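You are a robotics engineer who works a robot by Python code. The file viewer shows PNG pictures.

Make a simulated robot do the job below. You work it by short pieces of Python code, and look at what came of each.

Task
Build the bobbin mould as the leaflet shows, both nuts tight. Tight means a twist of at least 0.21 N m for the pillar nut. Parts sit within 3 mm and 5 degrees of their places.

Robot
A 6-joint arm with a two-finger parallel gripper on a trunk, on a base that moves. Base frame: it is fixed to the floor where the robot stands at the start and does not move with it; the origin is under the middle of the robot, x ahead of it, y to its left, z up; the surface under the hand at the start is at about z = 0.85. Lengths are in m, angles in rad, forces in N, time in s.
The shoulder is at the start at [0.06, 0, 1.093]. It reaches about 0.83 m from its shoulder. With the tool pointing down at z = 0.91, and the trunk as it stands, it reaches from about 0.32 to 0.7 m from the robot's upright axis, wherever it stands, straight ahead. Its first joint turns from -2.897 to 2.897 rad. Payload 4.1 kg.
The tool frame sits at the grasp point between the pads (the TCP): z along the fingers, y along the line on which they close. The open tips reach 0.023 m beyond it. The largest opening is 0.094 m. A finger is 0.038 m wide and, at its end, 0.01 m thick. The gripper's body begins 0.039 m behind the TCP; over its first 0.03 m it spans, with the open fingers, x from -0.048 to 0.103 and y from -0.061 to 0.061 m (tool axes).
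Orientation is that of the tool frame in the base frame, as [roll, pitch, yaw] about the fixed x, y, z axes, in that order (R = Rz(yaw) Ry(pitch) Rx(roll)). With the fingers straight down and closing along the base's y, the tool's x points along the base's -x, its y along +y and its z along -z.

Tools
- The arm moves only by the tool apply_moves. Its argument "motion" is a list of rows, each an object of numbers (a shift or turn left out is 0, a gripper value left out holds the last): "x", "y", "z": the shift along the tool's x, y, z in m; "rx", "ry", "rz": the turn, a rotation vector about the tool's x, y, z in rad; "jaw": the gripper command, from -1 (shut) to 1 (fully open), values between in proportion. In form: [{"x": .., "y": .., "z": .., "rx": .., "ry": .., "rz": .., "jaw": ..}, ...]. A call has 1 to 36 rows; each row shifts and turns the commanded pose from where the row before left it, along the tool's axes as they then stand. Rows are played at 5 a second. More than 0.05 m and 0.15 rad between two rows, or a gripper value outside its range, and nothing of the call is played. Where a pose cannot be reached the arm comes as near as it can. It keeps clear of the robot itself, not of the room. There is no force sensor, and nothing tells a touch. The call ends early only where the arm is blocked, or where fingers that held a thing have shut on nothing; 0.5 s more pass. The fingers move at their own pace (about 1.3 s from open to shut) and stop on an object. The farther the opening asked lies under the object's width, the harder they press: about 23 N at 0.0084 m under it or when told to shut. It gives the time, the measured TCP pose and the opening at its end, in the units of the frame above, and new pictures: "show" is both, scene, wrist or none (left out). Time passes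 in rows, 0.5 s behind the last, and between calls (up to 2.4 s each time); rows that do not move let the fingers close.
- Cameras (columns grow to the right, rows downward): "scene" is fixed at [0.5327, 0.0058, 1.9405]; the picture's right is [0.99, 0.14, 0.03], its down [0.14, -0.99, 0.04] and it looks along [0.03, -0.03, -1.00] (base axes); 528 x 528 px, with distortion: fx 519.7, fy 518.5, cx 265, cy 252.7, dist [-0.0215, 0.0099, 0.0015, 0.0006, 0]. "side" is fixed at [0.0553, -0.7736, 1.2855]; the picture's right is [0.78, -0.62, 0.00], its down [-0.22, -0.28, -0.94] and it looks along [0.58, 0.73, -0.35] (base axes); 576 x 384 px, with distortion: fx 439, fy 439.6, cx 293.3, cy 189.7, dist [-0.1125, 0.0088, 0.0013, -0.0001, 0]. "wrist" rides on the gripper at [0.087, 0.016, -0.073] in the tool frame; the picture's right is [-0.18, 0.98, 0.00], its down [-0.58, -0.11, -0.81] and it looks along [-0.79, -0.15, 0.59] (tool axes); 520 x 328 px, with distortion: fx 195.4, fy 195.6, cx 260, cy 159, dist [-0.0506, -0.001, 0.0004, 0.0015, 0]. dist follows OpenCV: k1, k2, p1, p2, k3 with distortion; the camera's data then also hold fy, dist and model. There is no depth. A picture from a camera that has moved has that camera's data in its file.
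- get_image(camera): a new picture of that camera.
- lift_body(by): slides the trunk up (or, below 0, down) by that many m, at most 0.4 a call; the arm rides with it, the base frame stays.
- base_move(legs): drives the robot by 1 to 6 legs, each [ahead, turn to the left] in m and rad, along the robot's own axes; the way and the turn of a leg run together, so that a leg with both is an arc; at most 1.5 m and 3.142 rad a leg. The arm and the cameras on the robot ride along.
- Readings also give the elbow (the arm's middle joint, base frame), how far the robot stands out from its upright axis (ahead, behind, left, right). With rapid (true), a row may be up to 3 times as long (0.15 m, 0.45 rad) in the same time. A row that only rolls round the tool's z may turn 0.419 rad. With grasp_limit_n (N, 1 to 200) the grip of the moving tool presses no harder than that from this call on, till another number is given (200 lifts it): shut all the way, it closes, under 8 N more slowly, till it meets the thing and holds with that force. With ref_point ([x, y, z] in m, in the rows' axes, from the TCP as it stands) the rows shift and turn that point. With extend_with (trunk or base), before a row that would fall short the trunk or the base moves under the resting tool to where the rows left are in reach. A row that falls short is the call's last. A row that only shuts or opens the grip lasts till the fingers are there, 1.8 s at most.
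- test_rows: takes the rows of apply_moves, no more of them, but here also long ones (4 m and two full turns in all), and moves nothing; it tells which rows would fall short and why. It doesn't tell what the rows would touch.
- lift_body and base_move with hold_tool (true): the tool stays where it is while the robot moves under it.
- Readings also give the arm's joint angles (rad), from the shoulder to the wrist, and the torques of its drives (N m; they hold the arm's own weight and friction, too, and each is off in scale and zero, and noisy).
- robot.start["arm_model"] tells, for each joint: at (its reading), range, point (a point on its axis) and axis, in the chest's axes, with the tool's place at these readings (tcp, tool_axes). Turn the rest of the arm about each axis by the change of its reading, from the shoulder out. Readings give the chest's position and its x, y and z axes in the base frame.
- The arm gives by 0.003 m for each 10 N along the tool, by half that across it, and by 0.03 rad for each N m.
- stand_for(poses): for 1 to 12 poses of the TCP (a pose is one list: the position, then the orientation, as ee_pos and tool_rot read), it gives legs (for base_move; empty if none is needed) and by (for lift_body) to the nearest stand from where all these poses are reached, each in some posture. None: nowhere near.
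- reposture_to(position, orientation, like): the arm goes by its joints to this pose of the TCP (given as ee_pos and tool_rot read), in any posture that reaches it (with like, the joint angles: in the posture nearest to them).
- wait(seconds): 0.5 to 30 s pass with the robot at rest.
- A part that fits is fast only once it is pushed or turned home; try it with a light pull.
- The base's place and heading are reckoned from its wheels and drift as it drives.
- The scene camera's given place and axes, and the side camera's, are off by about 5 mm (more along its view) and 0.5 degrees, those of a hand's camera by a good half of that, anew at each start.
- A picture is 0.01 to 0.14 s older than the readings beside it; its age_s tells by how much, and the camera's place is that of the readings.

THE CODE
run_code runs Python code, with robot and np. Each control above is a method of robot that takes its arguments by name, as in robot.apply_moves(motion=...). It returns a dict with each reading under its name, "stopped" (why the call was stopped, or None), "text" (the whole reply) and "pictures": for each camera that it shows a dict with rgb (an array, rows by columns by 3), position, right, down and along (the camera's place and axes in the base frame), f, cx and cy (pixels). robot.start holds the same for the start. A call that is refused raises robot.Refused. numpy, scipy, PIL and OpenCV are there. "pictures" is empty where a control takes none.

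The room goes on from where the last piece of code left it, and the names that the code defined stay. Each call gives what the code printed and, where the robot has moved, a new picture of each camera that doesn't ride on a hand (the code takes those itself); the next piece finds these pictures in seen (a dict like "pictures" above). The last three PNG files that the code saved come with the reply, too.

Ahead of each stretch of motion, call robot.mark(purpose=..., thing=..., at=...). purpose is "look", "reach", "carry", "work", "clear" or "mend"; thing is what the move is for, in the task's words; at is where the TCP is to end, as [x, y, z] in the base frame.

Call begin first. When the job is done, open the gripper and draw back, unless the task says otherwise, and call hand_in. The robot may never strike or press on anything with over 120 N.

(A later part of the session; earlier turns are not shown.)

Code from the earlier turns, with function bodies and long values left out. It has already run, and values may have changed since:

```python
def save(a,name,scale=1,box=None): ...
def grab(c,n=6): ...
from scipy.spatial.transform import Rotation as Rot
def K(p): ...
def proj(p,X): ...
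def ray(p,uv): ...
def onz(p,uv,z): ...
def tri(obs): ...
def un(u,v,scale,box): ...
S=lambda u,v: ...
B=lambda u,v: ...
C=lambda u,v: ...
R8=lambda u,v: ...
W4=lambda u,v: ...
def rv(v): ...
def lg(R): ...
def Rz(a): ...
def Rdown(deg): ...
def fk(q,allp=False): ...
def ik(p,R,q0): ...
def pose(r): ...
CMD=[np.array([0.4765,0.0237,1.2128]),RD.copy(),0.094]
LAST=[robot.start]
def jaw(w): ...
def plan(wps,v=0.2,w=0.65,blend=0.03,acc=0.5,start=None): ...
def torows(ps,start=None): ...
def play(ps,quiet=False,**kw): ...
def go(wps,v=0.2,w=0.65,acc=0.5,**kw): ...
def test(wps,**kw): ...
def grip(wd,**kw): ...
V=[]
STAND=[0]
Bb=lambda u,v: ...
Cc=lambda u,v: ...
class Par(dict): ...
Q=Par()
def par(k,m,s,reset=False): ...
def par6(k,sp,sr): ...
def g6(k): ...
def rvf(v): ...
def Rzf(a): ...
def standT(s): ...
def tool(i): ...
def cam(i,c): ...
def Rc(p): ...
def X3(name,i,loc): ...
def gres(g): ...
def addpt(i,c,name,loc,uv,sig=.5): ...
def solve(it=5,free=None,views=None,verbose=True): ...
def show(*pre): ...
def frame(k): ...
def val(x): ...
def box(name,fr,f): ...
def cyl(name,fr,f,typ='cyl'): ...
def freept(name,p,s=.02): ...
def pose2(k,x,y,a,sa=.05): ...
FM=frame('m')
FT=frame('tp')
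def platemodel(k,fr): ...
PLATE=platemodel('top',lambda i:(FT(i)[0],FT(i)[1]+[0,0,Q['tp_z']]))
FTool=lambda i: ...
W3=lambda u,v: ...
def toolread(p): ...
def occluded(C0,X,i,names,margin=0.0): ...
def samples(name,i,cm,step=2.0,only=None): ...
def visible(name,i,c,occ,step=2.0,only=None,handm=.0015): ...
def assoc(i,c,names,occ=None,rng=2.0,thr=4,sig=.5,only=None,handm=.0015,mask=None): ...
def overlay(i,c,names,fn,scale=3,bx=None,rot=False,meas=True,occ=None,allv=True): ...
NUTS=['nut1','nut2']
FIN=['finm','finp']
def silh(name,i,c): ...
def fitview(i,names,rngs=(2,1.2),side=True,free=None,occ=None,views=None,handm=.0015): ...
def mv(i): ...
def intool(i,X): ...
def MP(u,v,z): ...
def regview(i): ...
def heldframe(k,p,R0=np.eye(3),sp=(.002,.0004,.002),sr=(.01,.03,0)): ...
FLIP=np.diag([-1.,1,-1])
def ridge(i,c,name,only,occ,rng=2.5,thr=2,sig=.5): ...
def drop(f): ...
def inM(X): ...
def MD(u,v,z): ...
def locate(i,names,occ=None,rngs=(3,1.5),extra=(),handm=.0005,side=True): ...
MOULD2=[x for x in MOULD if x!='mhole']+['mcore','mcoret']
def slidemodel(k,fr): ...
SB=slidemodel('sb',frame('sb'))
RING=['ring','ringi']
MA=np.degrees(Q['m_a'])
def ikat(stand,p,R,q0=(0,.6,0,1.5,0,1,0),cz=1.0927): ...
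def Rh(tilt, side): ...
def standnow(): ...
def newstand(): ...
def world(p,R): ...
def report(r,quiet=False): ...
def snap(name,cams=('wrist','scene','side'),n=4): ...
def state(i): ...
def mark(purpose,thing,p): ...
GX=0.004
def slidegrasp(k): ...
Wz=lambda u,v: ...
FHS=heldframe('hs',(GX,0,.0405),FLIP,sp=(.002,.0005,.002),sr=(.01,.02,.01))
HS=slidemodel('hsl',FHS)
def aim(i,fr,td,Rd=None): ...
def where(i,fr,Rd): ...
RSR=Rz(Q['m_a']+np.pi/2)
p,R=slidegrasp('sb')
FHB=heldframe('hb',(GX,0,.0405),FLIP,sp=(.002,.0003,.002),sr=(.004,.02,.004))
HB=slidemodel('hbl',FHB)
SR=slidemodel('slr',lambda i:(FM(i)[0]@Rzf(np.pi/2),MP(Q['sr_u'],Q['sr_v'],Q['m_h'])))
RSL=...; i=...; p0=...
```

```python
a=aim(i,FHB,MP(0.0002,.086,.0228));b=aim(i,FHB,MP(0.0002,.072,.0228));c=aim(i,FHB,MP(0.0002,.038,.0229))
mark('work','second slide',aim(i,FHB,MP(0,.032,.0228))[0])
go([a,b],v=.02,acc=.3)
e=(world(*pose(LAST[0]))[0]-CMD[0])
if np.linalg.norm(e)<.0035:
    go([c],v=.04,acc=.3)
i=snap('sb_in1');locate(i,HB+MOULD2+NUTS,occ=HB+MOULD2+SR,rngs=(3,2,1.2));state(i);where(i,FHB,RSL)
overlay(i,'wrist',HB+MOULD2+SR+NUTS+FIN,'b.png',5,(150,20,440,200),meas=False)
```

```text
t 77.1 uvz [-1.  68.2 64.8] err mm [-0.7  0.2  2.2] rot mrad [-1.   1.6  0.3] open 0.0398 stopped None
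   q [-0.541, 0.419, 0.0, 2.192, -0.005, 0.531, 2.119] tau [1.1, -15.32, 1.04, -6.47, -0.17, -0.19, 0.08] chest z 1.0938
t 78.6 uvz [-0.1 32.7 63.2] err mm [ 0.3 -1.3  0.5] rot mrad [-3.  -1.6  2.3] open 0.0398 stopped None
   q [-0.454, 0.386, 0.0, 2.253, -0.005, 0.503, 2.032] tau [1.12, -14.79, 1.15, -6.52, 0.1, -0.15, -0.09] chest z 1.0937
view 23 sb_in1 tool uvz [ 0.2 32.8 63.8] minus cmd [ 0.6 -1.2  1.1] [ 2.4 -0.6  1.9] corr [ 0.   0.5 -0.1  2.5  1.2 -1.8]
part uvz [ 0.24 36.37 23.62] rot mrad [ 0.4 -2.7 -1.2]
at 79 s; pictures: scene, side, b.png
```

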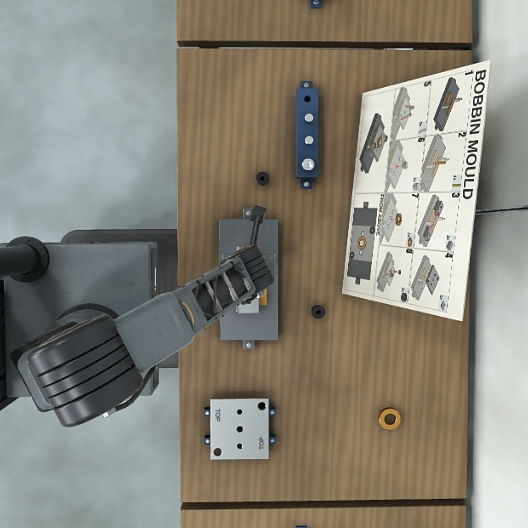

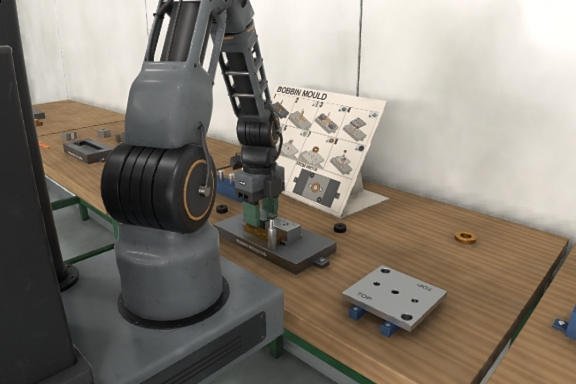

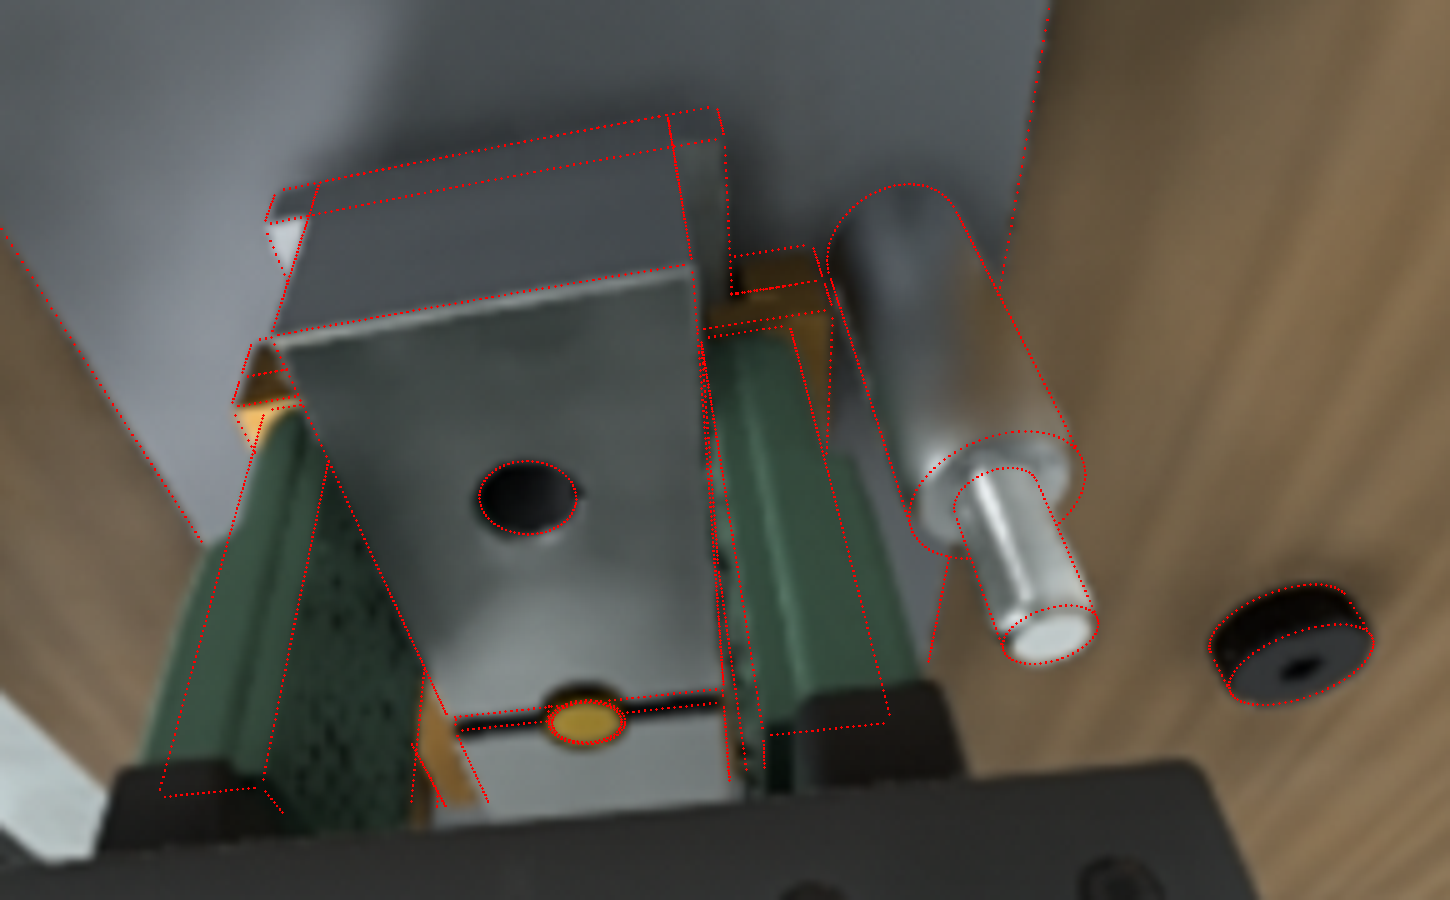

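```python
p0=CMD[0].copy()
go([(p0+MD(0,-.0045,0.0002),)],v=.012,acc=.3)
i=snap('sb_in2');locate(i,HB+MOULD2+NUTS,occ=HB+MOULD2+SR,rngs=(3,2,1.2));state(i);where(i,FHB,RSL)
save(V[i]['wrist']['rgb'],'b.png',5,(150,20,440,200))
```

```text
t 79.8 uvz [-1.  29.6 64.5] err mm [-0.6  0.1  1.6] rot mrad [-3.   0.6  1.3] open 0.0398 stopped None
   q [-0.445, 0.382, 0.0, 2.258, -0.005, 0.501, 2.023] tau [0.82, -16.3, 1.27, -7.15, -0.01, 0.11, 0.18] chest z 1.0937
view 24 sb_in2 tool uvz [-0.  29.1 63.5] minus cmd [ 0.3 -0.3  0.7] [-0.1 -1.9  0.2] corr [ 0.7 -0.9 -0.3  2.4 -3.8 -1.6]
part uvz [ 0.05 32.63 23.36] rot mrad [-2.1 -4.  -2.9]
at 80 s; pictures: scene, side, b.png
```

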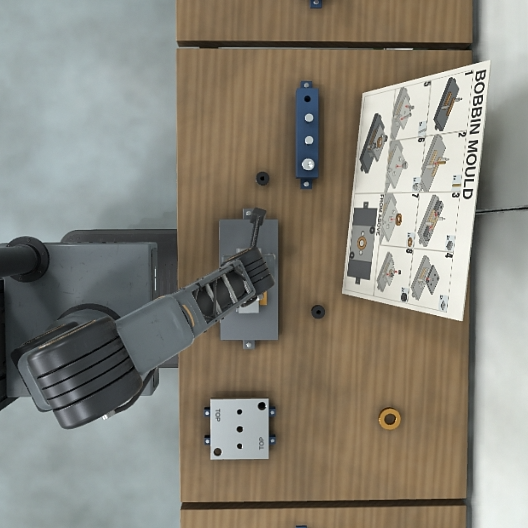

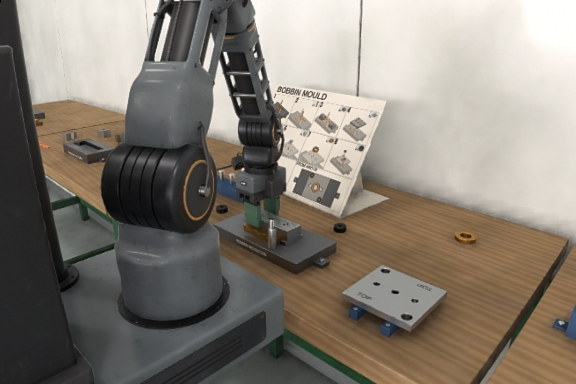

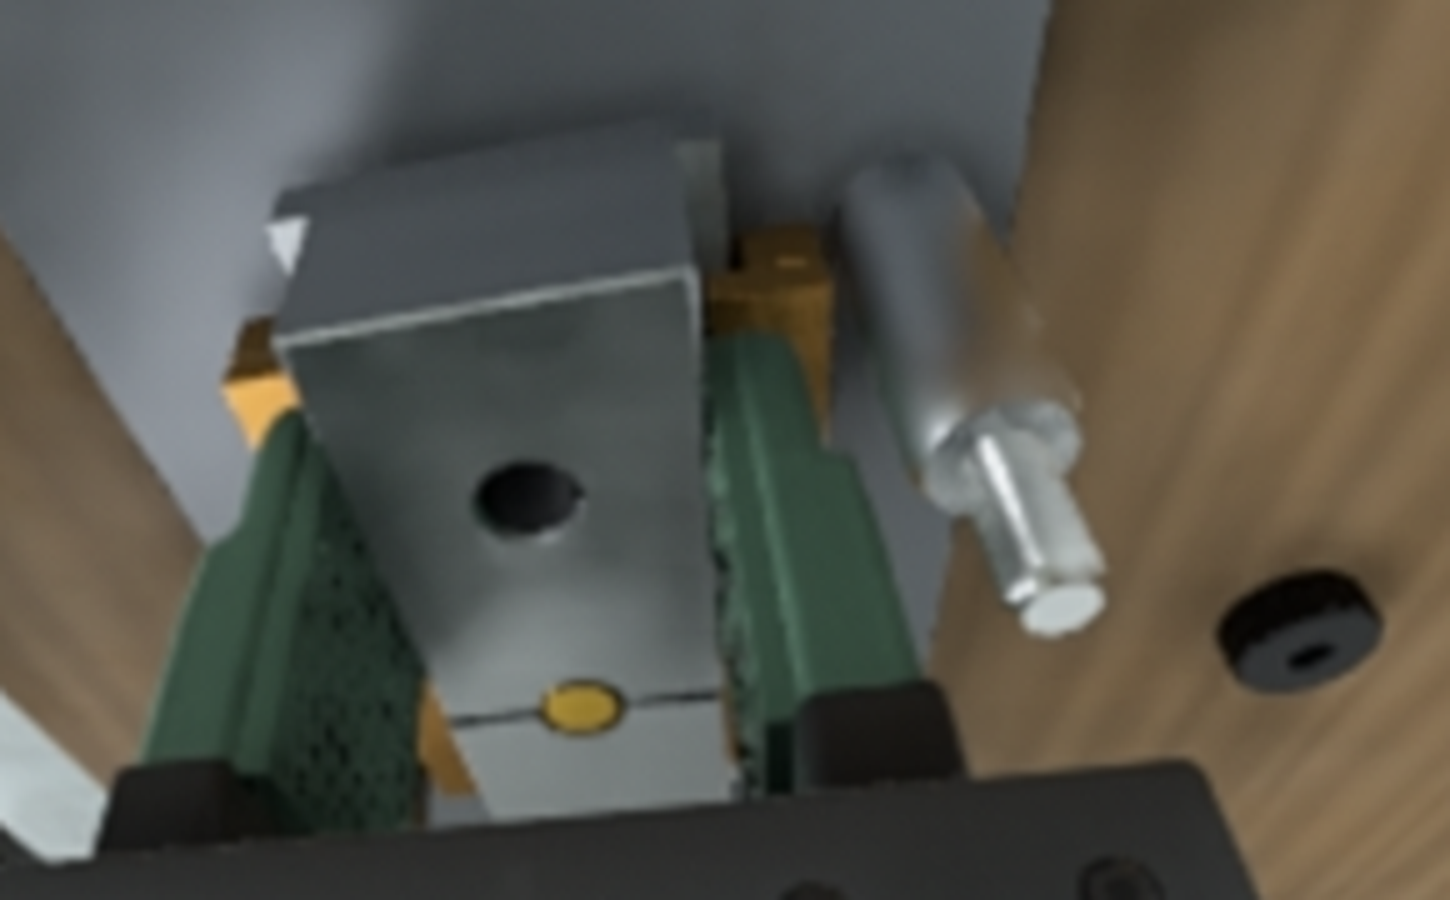

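```python
def gapw(i):
    im=V[i]['wrist']['rgb'].astype(float).mean(2);out=[]
    for x in(246,252,280,287):
        col=im[152:172,x];j=col.argmin();bg=(col[j-4]+col[min(j+4,19)])/2;out.append(round(float(((bg-col[j-3:j+4])/(bg-25)).sum()),2))
    return out
print(gapw(i-1),gapw(i))
p0=CMD[0].copy()
go([(p0+MD(0,-.0009,0),)],v=.01,acc=.2)
i=snap('sb_in3');locate(i,HB+MOULD2+NUTS,occ=HB+MOULD2+SR,rngs=(3,2,1.2));state(i);where(i,FHB,RSL);print(gapw(i))
save(V[i]['wrist']['rgb'],'b.png',5,(150,20,440,200))
```

```text
[4.4, 4.08, 4.48, 4.6] [1.19, 1.26, 1.14, 1.6]
t 80.4 uvz [ 0.8 27.4 63.9] err mm [ 1.1 -1.2  1. ] rot mrad [-5.   0.6  1.3] open 0.0398 stopped None
   q [-0.442, 0.38, 0.0, 2.26, -0.005, 0.501, 2.021] tau [0.74, -17.09, 1.25, -6.78, 0.3, -0.11, -0.02] chest z 1.0937
view 25 sb_in3 tool uvz [ 0.1 28.2 63.7] minus cmd [ 0.5 -0.4  0.8] [ 2.7 -1.8  0.1] corr [-0.2 -1.  -0.9  5.4 -0.9 -2.4]
part uvz [ 0.19 31.83 23.55] rot mrad [ 0.8 -3.8 -3. ]
[0.55, 0.63, 0.54, 1.02]
at 80 s; pictures: scene, side, b.png
```

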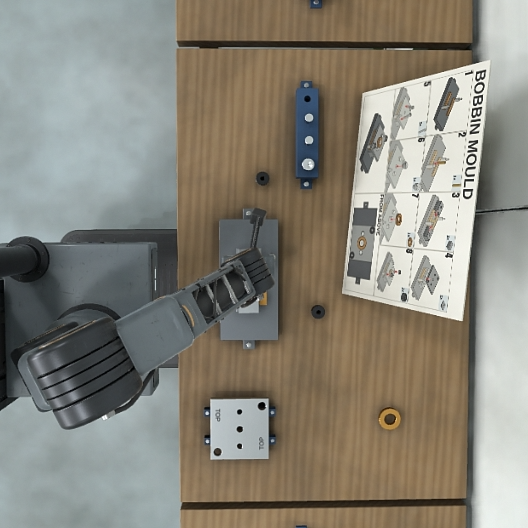

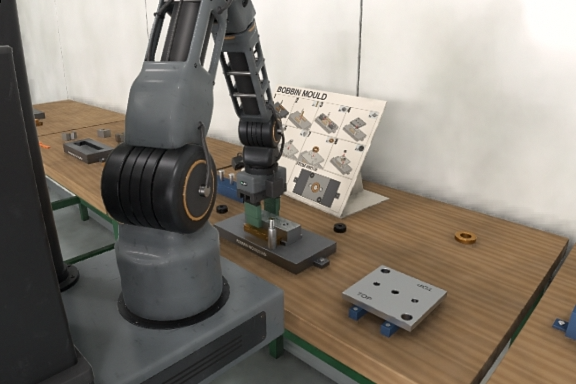

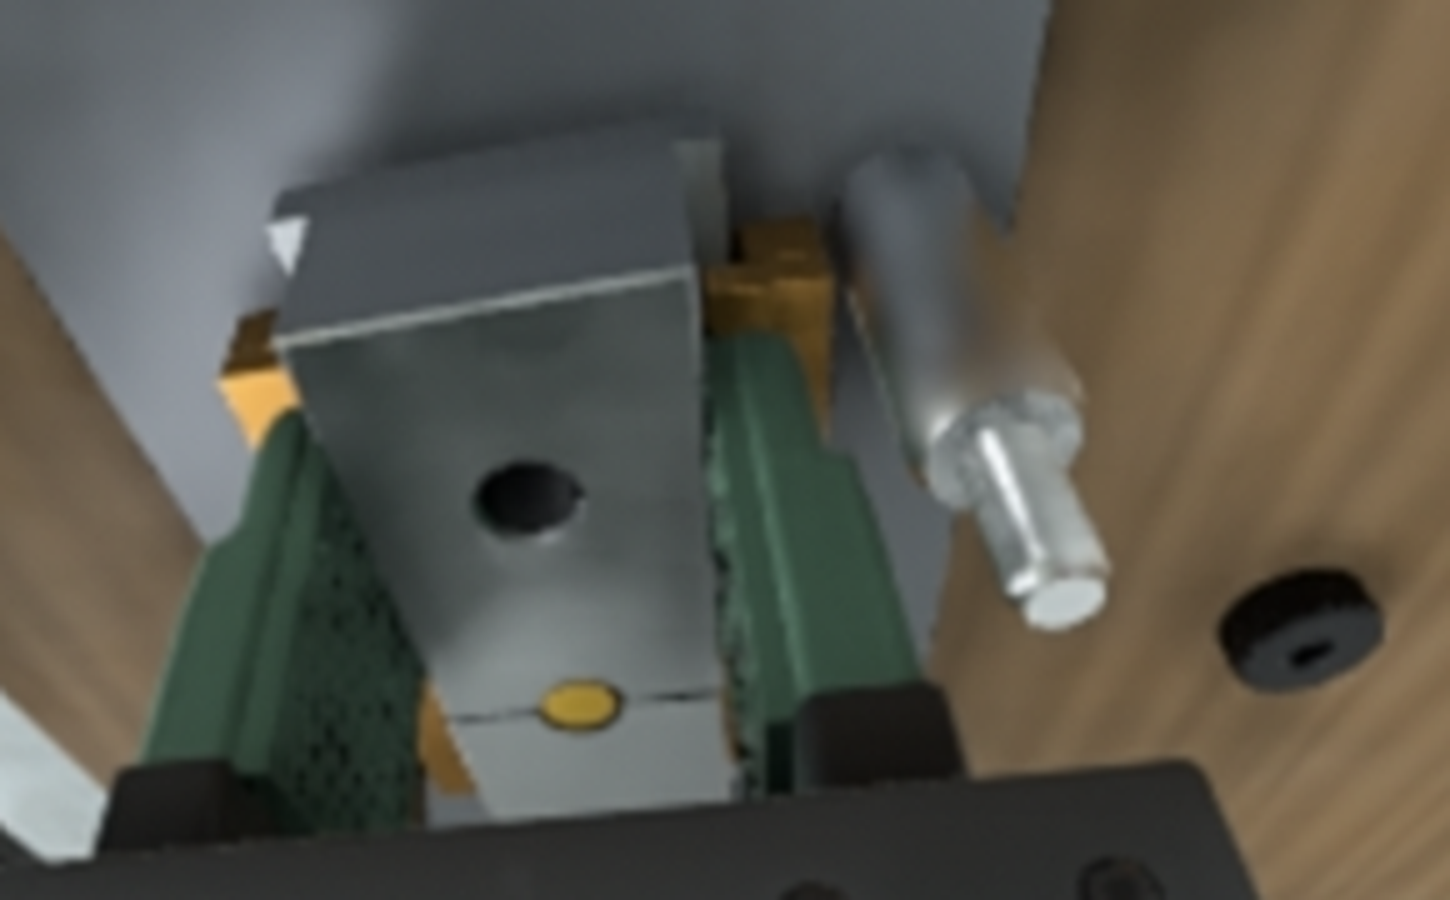

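```python
p0=CMD[0].copy()
tgt=MP(0.01,-.02,.17)
mark('clear','second slide',tgt)
play([(p0+MD(0,0,0.0003),CMD[1],0.0455)])
go([(p0+MD(-.0005,0,.04),None,0.0455,.08),(MP(0,.02,.14),Rdown(MA-80),.055),(tgt,Rdown(MA-60),0.075)])
i=snap('after_slides')
par('sl_u',0,.0003);par('sl_v',.032,.001)
SL=slidemodel('sll',lambda i:(FM(i)[0]@Rzf(-np.pi/2),MP(Q['sl_u'],Q['sl_v'],Q['m_h'])))
for k,m in dict(bt_u=.073,bt_v=.029,bt_w=.007).items(): par(k,m,.003)
for n,s in (('a',-1),('b',1)): box('bat'+n,FT,lambda i,s=s:((-Q['bt_u'],s*Q['bt_v']-Q['bt_w'],0),(Q['bt_u'],s*Q['bt_v']+Q['bt_w'],Q['tp_z'])))
BAT=['bata','batb']
for rng in(2,1.2):
    for c in('scene','side'): assoc(2,c,BAT+PLATE,rng=rng)
    solve(3,views=[0,2,12,13],free=lambda k:k.startswith(('bt_','tp_')))
show('bt_','tp_')
overlay(2,'side',BAT+PLATE,'a.png',13,(335,260,450,342),meas=False)
overlay(2,'scene',BAT+PLATE,'b.png',13,(198,390,282,468),meas=False)
locate(i,MOULD2+SL+SR+PLATE+BAT+NUTS,rngs=(3,2,1.2));state(i)
overlay(i,'wrist',MOULD2+SL+SR+PLATE+BAT+NUTS,'c.png',4,(60,0,460,220),meas=False)
```

```text
t 81.1 uvz [ 1.4 27.9 63.1] err mm [ 1.8 -0.7 -0.1] rot mrad [-3.  -1.6  1.3] open 0.0457 stopped None
   q [-0.442, 0.384, 0.0, 2.26, -0.005, 0.497, 2.021] tau [0.78, -15.03, 1.29, -6.35, 0.14, 0.0, 0.08] chest z 1.0937
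t 83.4 uvz [  8.4 -21.1 172.3] err mm [-1.6 -1.1  2.3] rot mrad [ 0.4 -2.7 -2.3] open 0.0754 stopped None
   q [-0.298, 0.084, 0.0, 2.239, -0.002, 0.815, 1.353] tau [0.6, -11.97, 1.17, -9.04, 0.08, 0.01, 0.1] chest z 1.0937
n 5893 median abs res 0.17
n 5896 median abs res 0.168
bt_u=74.7(0.2), bt_v=30.1(0.1), bt_w=7.9(0.1)
tp_x=561.2(0.1), tp_y=-403.9(0.1), tp_a=144.9(1.1), tp_hu=60.4(0.1), tp_hv=64.0(0.1), tp_z=15.7(0.2), tp_t=10.9(0.2), tp_hr=7.7(0.1), tp_cr=5.5(0.1), tp_av=36.3(0.1), tp_ar=4.9(0.1)
view 26 after_slides tool uvz [  8.6 -18.3 170.8] minus cmd [-1.4  1.7  0.8] [-4.  -4.6  2.1] corr [-0.9 -0.7 -0.6 -3.9 -3.3  2.8]
at 83 s; pictures: scene, side, a.png, b.png, c.png
```

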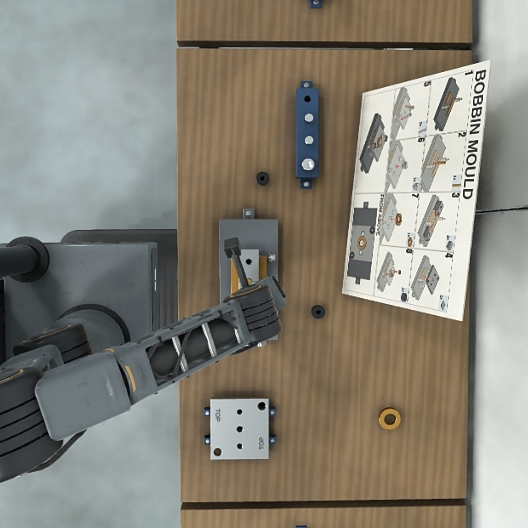

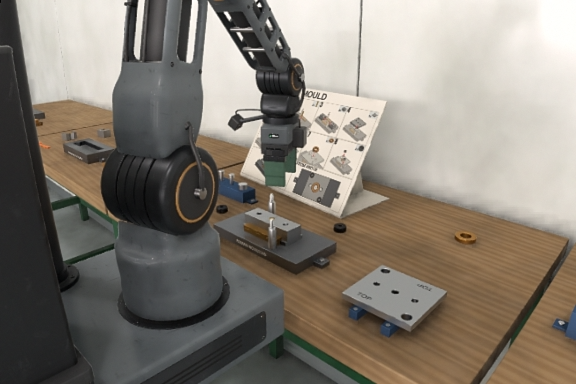

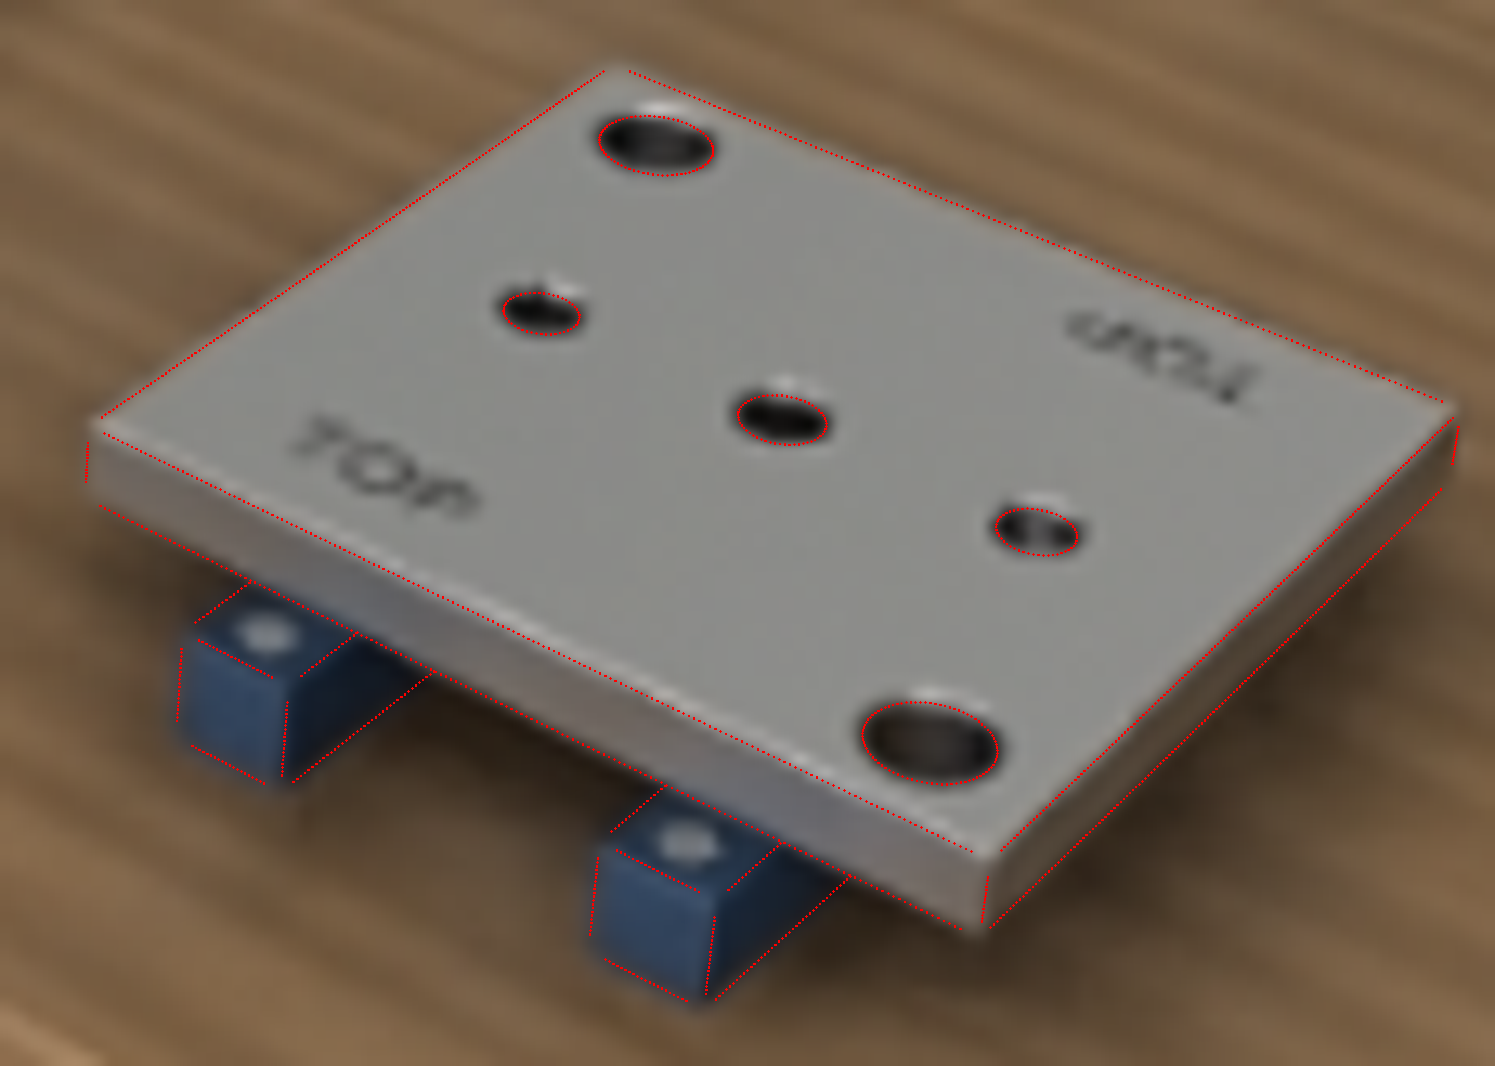

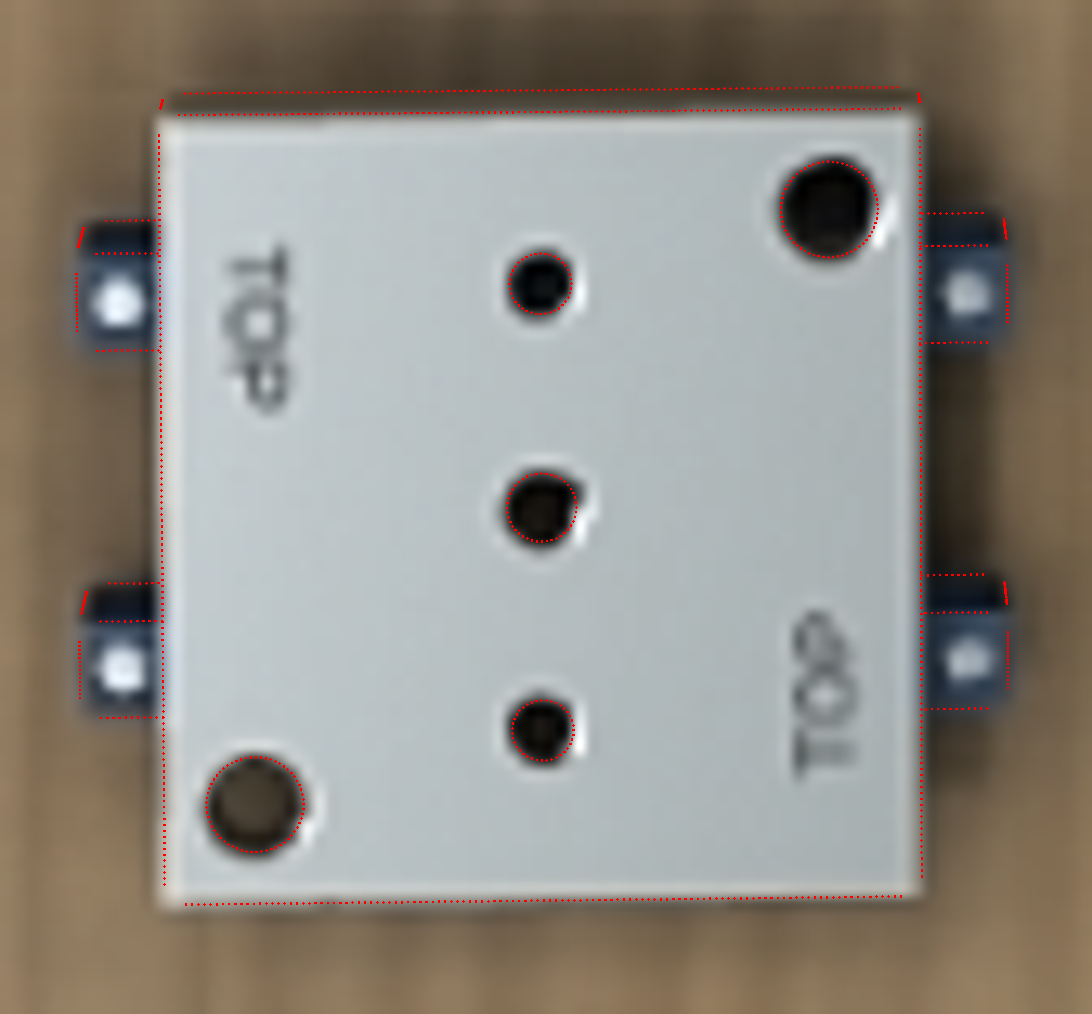

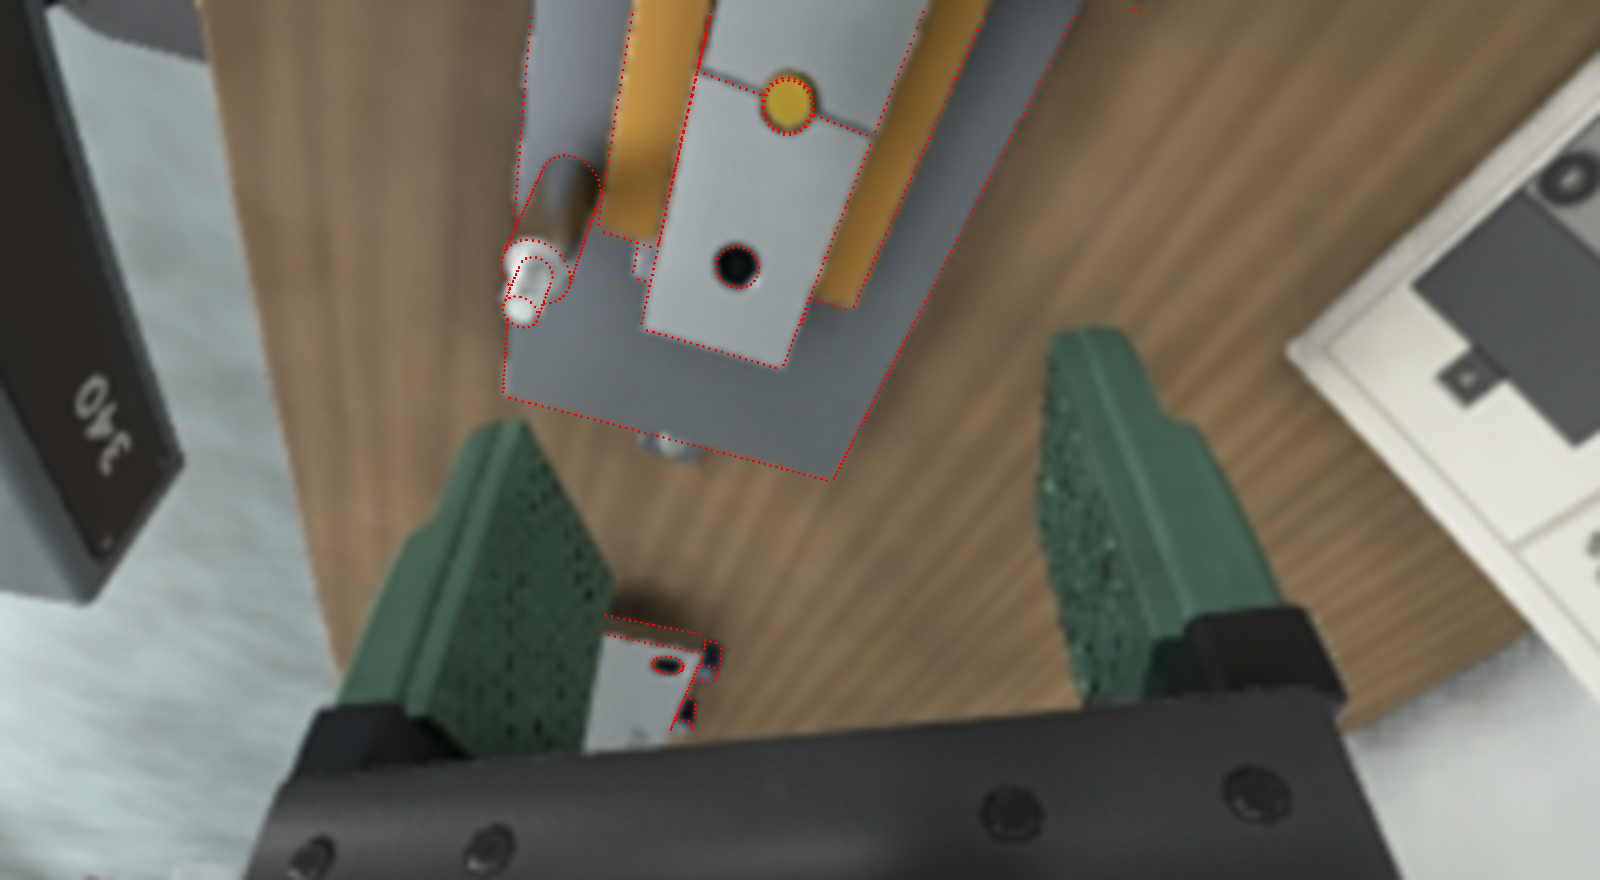

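```python
def TP(u,v,z):
    R,t=FT(0);return t+R@np.array([u,v,z])
def scoop(tipu,tipz,th,op=0.094):
    R=Rh(th,1);return TP(tipu,0,tipz)-R@np.array([0,-op/2,.023]),R
pg,Rg=scoop(-.06+.034,.0128,np.radians(5))
mark('reach','top plate',pg)
r=robot.base_move(legs=[[-0.21,0]]);newstand();LAST[0]=r;print(r['text']);print(standnow())
CMD[0],CMD[1]=world(*pose(r))
i=snap('stand2')
st=standnow();ppre,Rpre=scoop(-.095,.055,np.radians(8))
q0=np.array(r['joint angles']);q1,ok=ikat(st,ppre,Rpre,(0,.9,0,2.2,-.7,-1.5,1.5));print(q1,ok)
c=MP(st[0],st[1],0);c[2]=1.0937;Rb=Rz(Q['m_a']+np.radians(st[2]))
for s in np.linspace(0,1,9):
    p,R=fk(q0+(q1-q0)*s);print(inM(c+Rb@p),inM(c+Rb@(p-.177*R[:,2])))
overlay(i,'wrist',MOULD2+SL+SR+PLATE+BAT+NUTS+['rack'],'c.png',3,meas=False)
```

```text
t: 85.1
ee_pos: [0.3388, -0.1484, 1.0209]
tool_rot: [3.14, 0.003, 2.238]
opening: 0.0754
joint angles: [-0.3, 0.084, 0.0, 2.239, -0.003, 0.815, 1.356]
joint torques: [0.91, -12.01, 1.16, -8.9, 0.2, 0.04, 0.0]
elbow: [0.0944, -0.2649, 1.4005]
trunk travel left (down, up): [-0.523, 0.067]
robot x, y, heading: [-0.0212, -0.302, 0.148]
stands out: [0.434, 0.258, 0.268, 0.268]
chest position: [-0.0207, -0.3028, 1.0923]
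chest axes: [[0.9886, 0.1503, -0.0005], [-0.1503, 0.9886, -0.0001], [0.0005, 0.0002, 1.0]]
[-0.5809 -0.1227  0.2558]
[ 0.7236  0.6805  0.      2.3896 -0.7272 -1.3777  1.6185] True
[[-0.2025 -0.0229  0.1713]] [[-0.2032 -0.0227  0.3483]]
[[-0.1568 -0.0662  0.1447]] [[-0.1905 -0.0636  0.3185]]
[[-0.1216 -0.1117  0.124 ]] [[-0.1858 -0.1062  0.2889]]
[[-0.0975 -0.1559  0.1086]] [[-0.189  -0.1489  0.2599]]
[[-0.0844 -0.1964  0.0979]] [[-0.2002 -0.19    0.2316]]
[[-0.0818 -0.2321  0.092 ]] [[-0.2185 -0.2279  0.2044]]
[[-0.089  -0.2625  0.0912]] [[-0.2431 -0.2613  0.1783]]
[[-0.1057 -0.2881  0.0958]] [[-0.273  -0.289   0.1536]]
[[-0.1314 -0.3101  0.1057]] [[-0.3066 -0.3101  0.1304]]
at 85 s; pictures: scene, side, c.png
```

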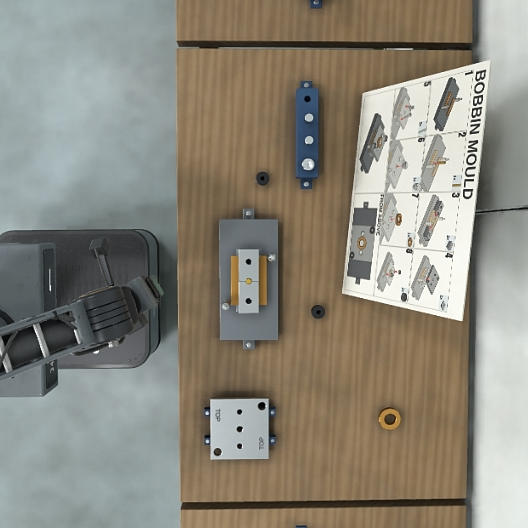

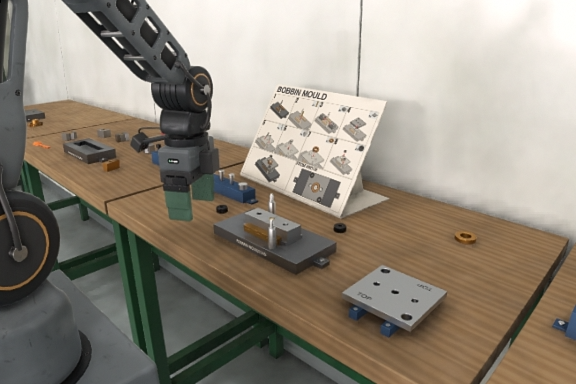

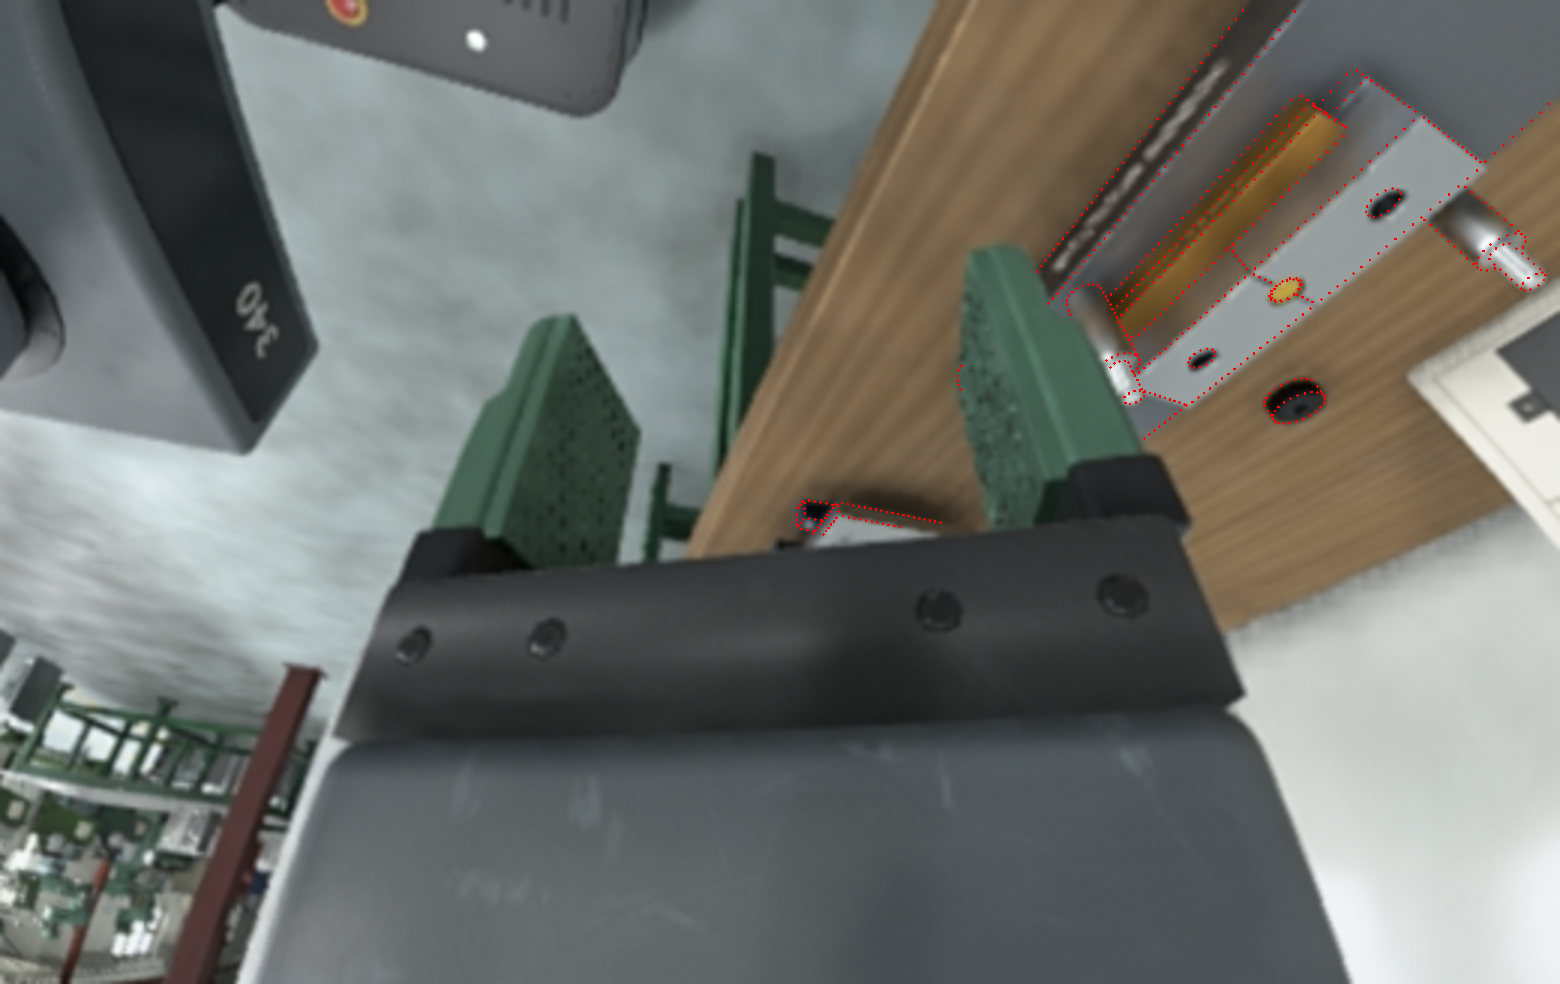

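```python
locate(i,MOULD2+SL+SR+PLATE+NUTS,rngs=(2,1.2),extra=('st2',));show('st2');state(i)
I_TOP=i
ppre,Rpre=scoop(-.10,.08,np.radians(10))
q1,ok=ikat(st,ppre,Rpre,(0,.9,0,2.2,-.7,-1.5,1.5));print(q1,ok)
def repost(p,R,q):
    Rs,ts=standT(STAND[0]);r=robot.reposture_to(position=(Rs.T@(p-ts)).tolist(),orientation=Rot.from_matrix(Rs.T@R).as_euler('xyz').tolist(),like=[float(x) for x in q]);CMD[0],CMD[1]=p.copy(),R.copy();report(r);return r
repost(ppre,Rpre,q1)
i=snap('plate_pre')
locate(i,PLATE+BAT+RING,rngs=(3,2,1.2),side=False);state(i)
overlay(i,'wrist',PLATE+BAT+RING+FIN,'c.png',3,meas=False)
```

```text
st2_x=1.6(1.0), st2_y=4.0(1.1), st2_a=-2.2(2.7)
view 27 stand2 tool uvz [-201.6  -19.3  169.4] minus cmd [ 1.1  2.9 -1.8] [-3.7  1.6 -2.4] corr [ 0.   0.  -1.1 -5.2  1.2 -0. ]
[ 0.729   0.5585  0.      2.4309 -0.7486 -1.2835  1.6755] True
t 88.3 uvz [-134.3 -311.2  130.9] err mm [ 0.3 -1.1  0.7] rot mrad [-3.   1.7  3.2] open 0.0754 stopped None
   q [0.737, 0.559, 0.0, 2.428, -0.761, -1.279, 1.677] tau [0.48, -15.89, 1.16, -4.38, 0.24, -0.85, 0.07] chest z 1.0923
view 28 plate_pre tool uvz [-136.7 -309.2  130.1] minus cmd [-2.   1.  -0.2] [-4.3  3.6  3.5] corr [-0.7  0.1  0.2 -1.8  0.8  0.3]
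at 88 s; pictures: scene, side, c.png
```

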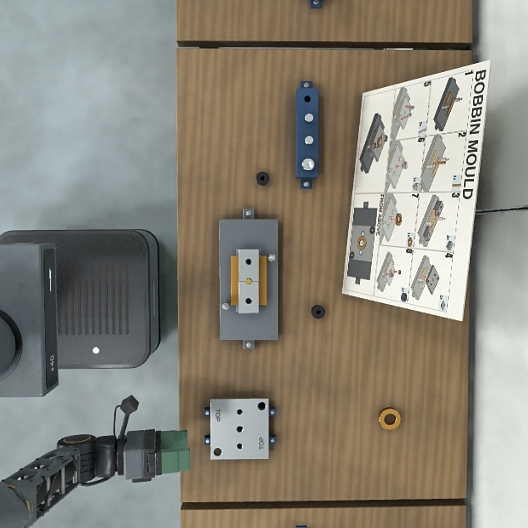

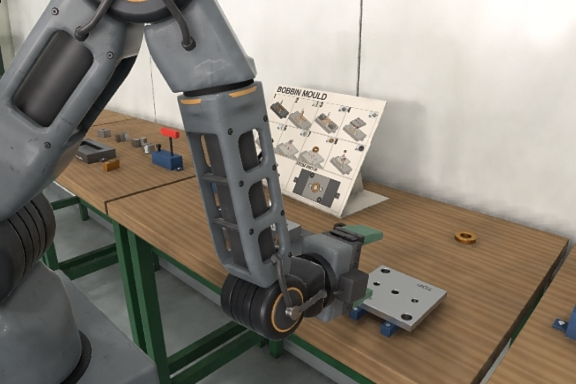

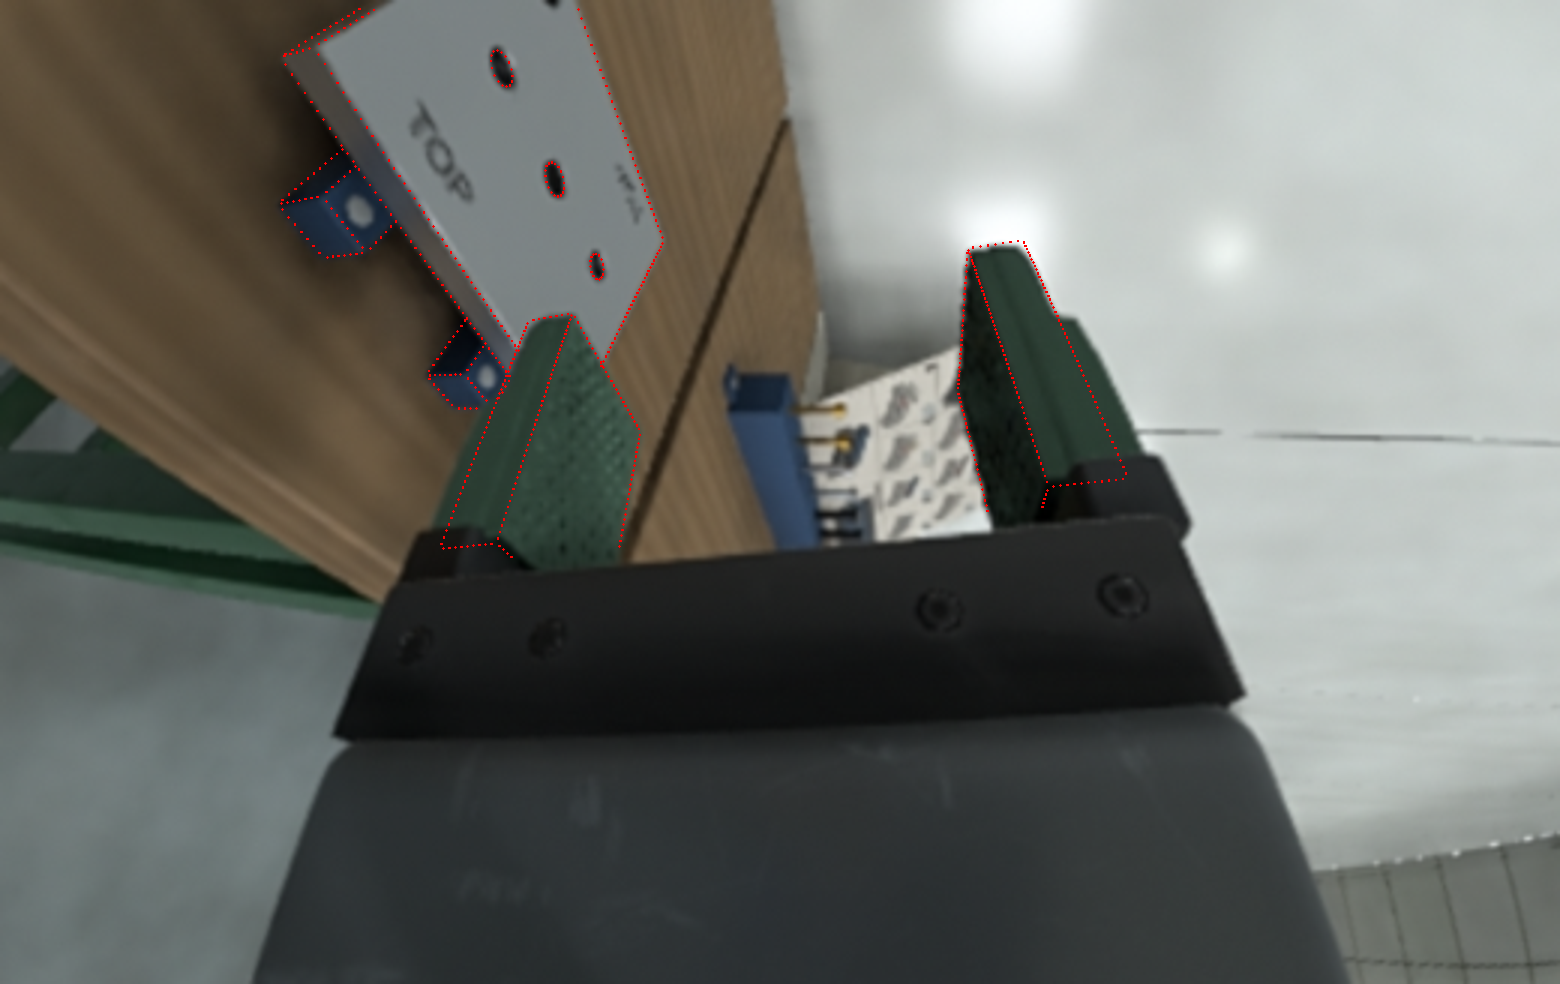

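```python
a=scoop(-.088,.03,np.radians(6));b=scoop(-.080,.0155,np.radians(5))
test([a+(0.094,),b,scoop(-.026,.0128,np.radians(5))])
go([a+(0.094,),b+(None,.03)],v=.07)
i=snap('plate_low')
locate(i,PLATE+BAT,rngs=(3,2,1.2),side=False);state(i)
def inT(X):
    R,t=FT(0);return (np.atleast_2d(X)-t)@R
def lowfinger(i):
    p,R=tool(i);o=V[i]['open']/2
    print('lower finger tip inner L,R / step outer / carriage\n',(inT(p+np.array([[.019,-o,.023],[-.019,-o,.023],[0,-o-.013,.001],[0,-o-.014,-.03]])@R.T)*1e3).round(1))
lowfinger(i)
overlay(i,'wrist',PLATE+BAT+FIN,'a.png',6,(60,0,300,200),meas=False)
overlay(i,'side',PLATE+BAT+FIN,'b.png',9,(290,250,450,370),meas=False)
```

```text
6 every row is in reach
t 90.3 uvz [-117.1 -309.1   63.8] err mm [ 1.8  1.  -0.5] rot mrad [-1.   1.9  3.2] open 0.0938 stopped None
   q [0.703, 0.869, 0.0, 2.285, -0.702, -1.491, 1.562] tau [0.53, -18.58, 1.15, -2.53, 0.19, -0.81, 0.09] chest z 1.0923
view 29 plate_low tool uvz [-120.1 -308.6   63.9] minus cmd [-1.2  1.5 -0.4] [-4.1  6.1  5.7] corr [-0.6 -0.   0.4 -2.9  3.9  2.3]
lower finger tip inner L,R / step outer / carriage
 [[ -81.6   20.4   15. ]
 [ -81.3  -17.6   15.1]
 [-104.6    1.3    4.2]
 [-135.5    1.1    6.1]]
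at 90 s; pictures: scene, side, a.png, b.png
```

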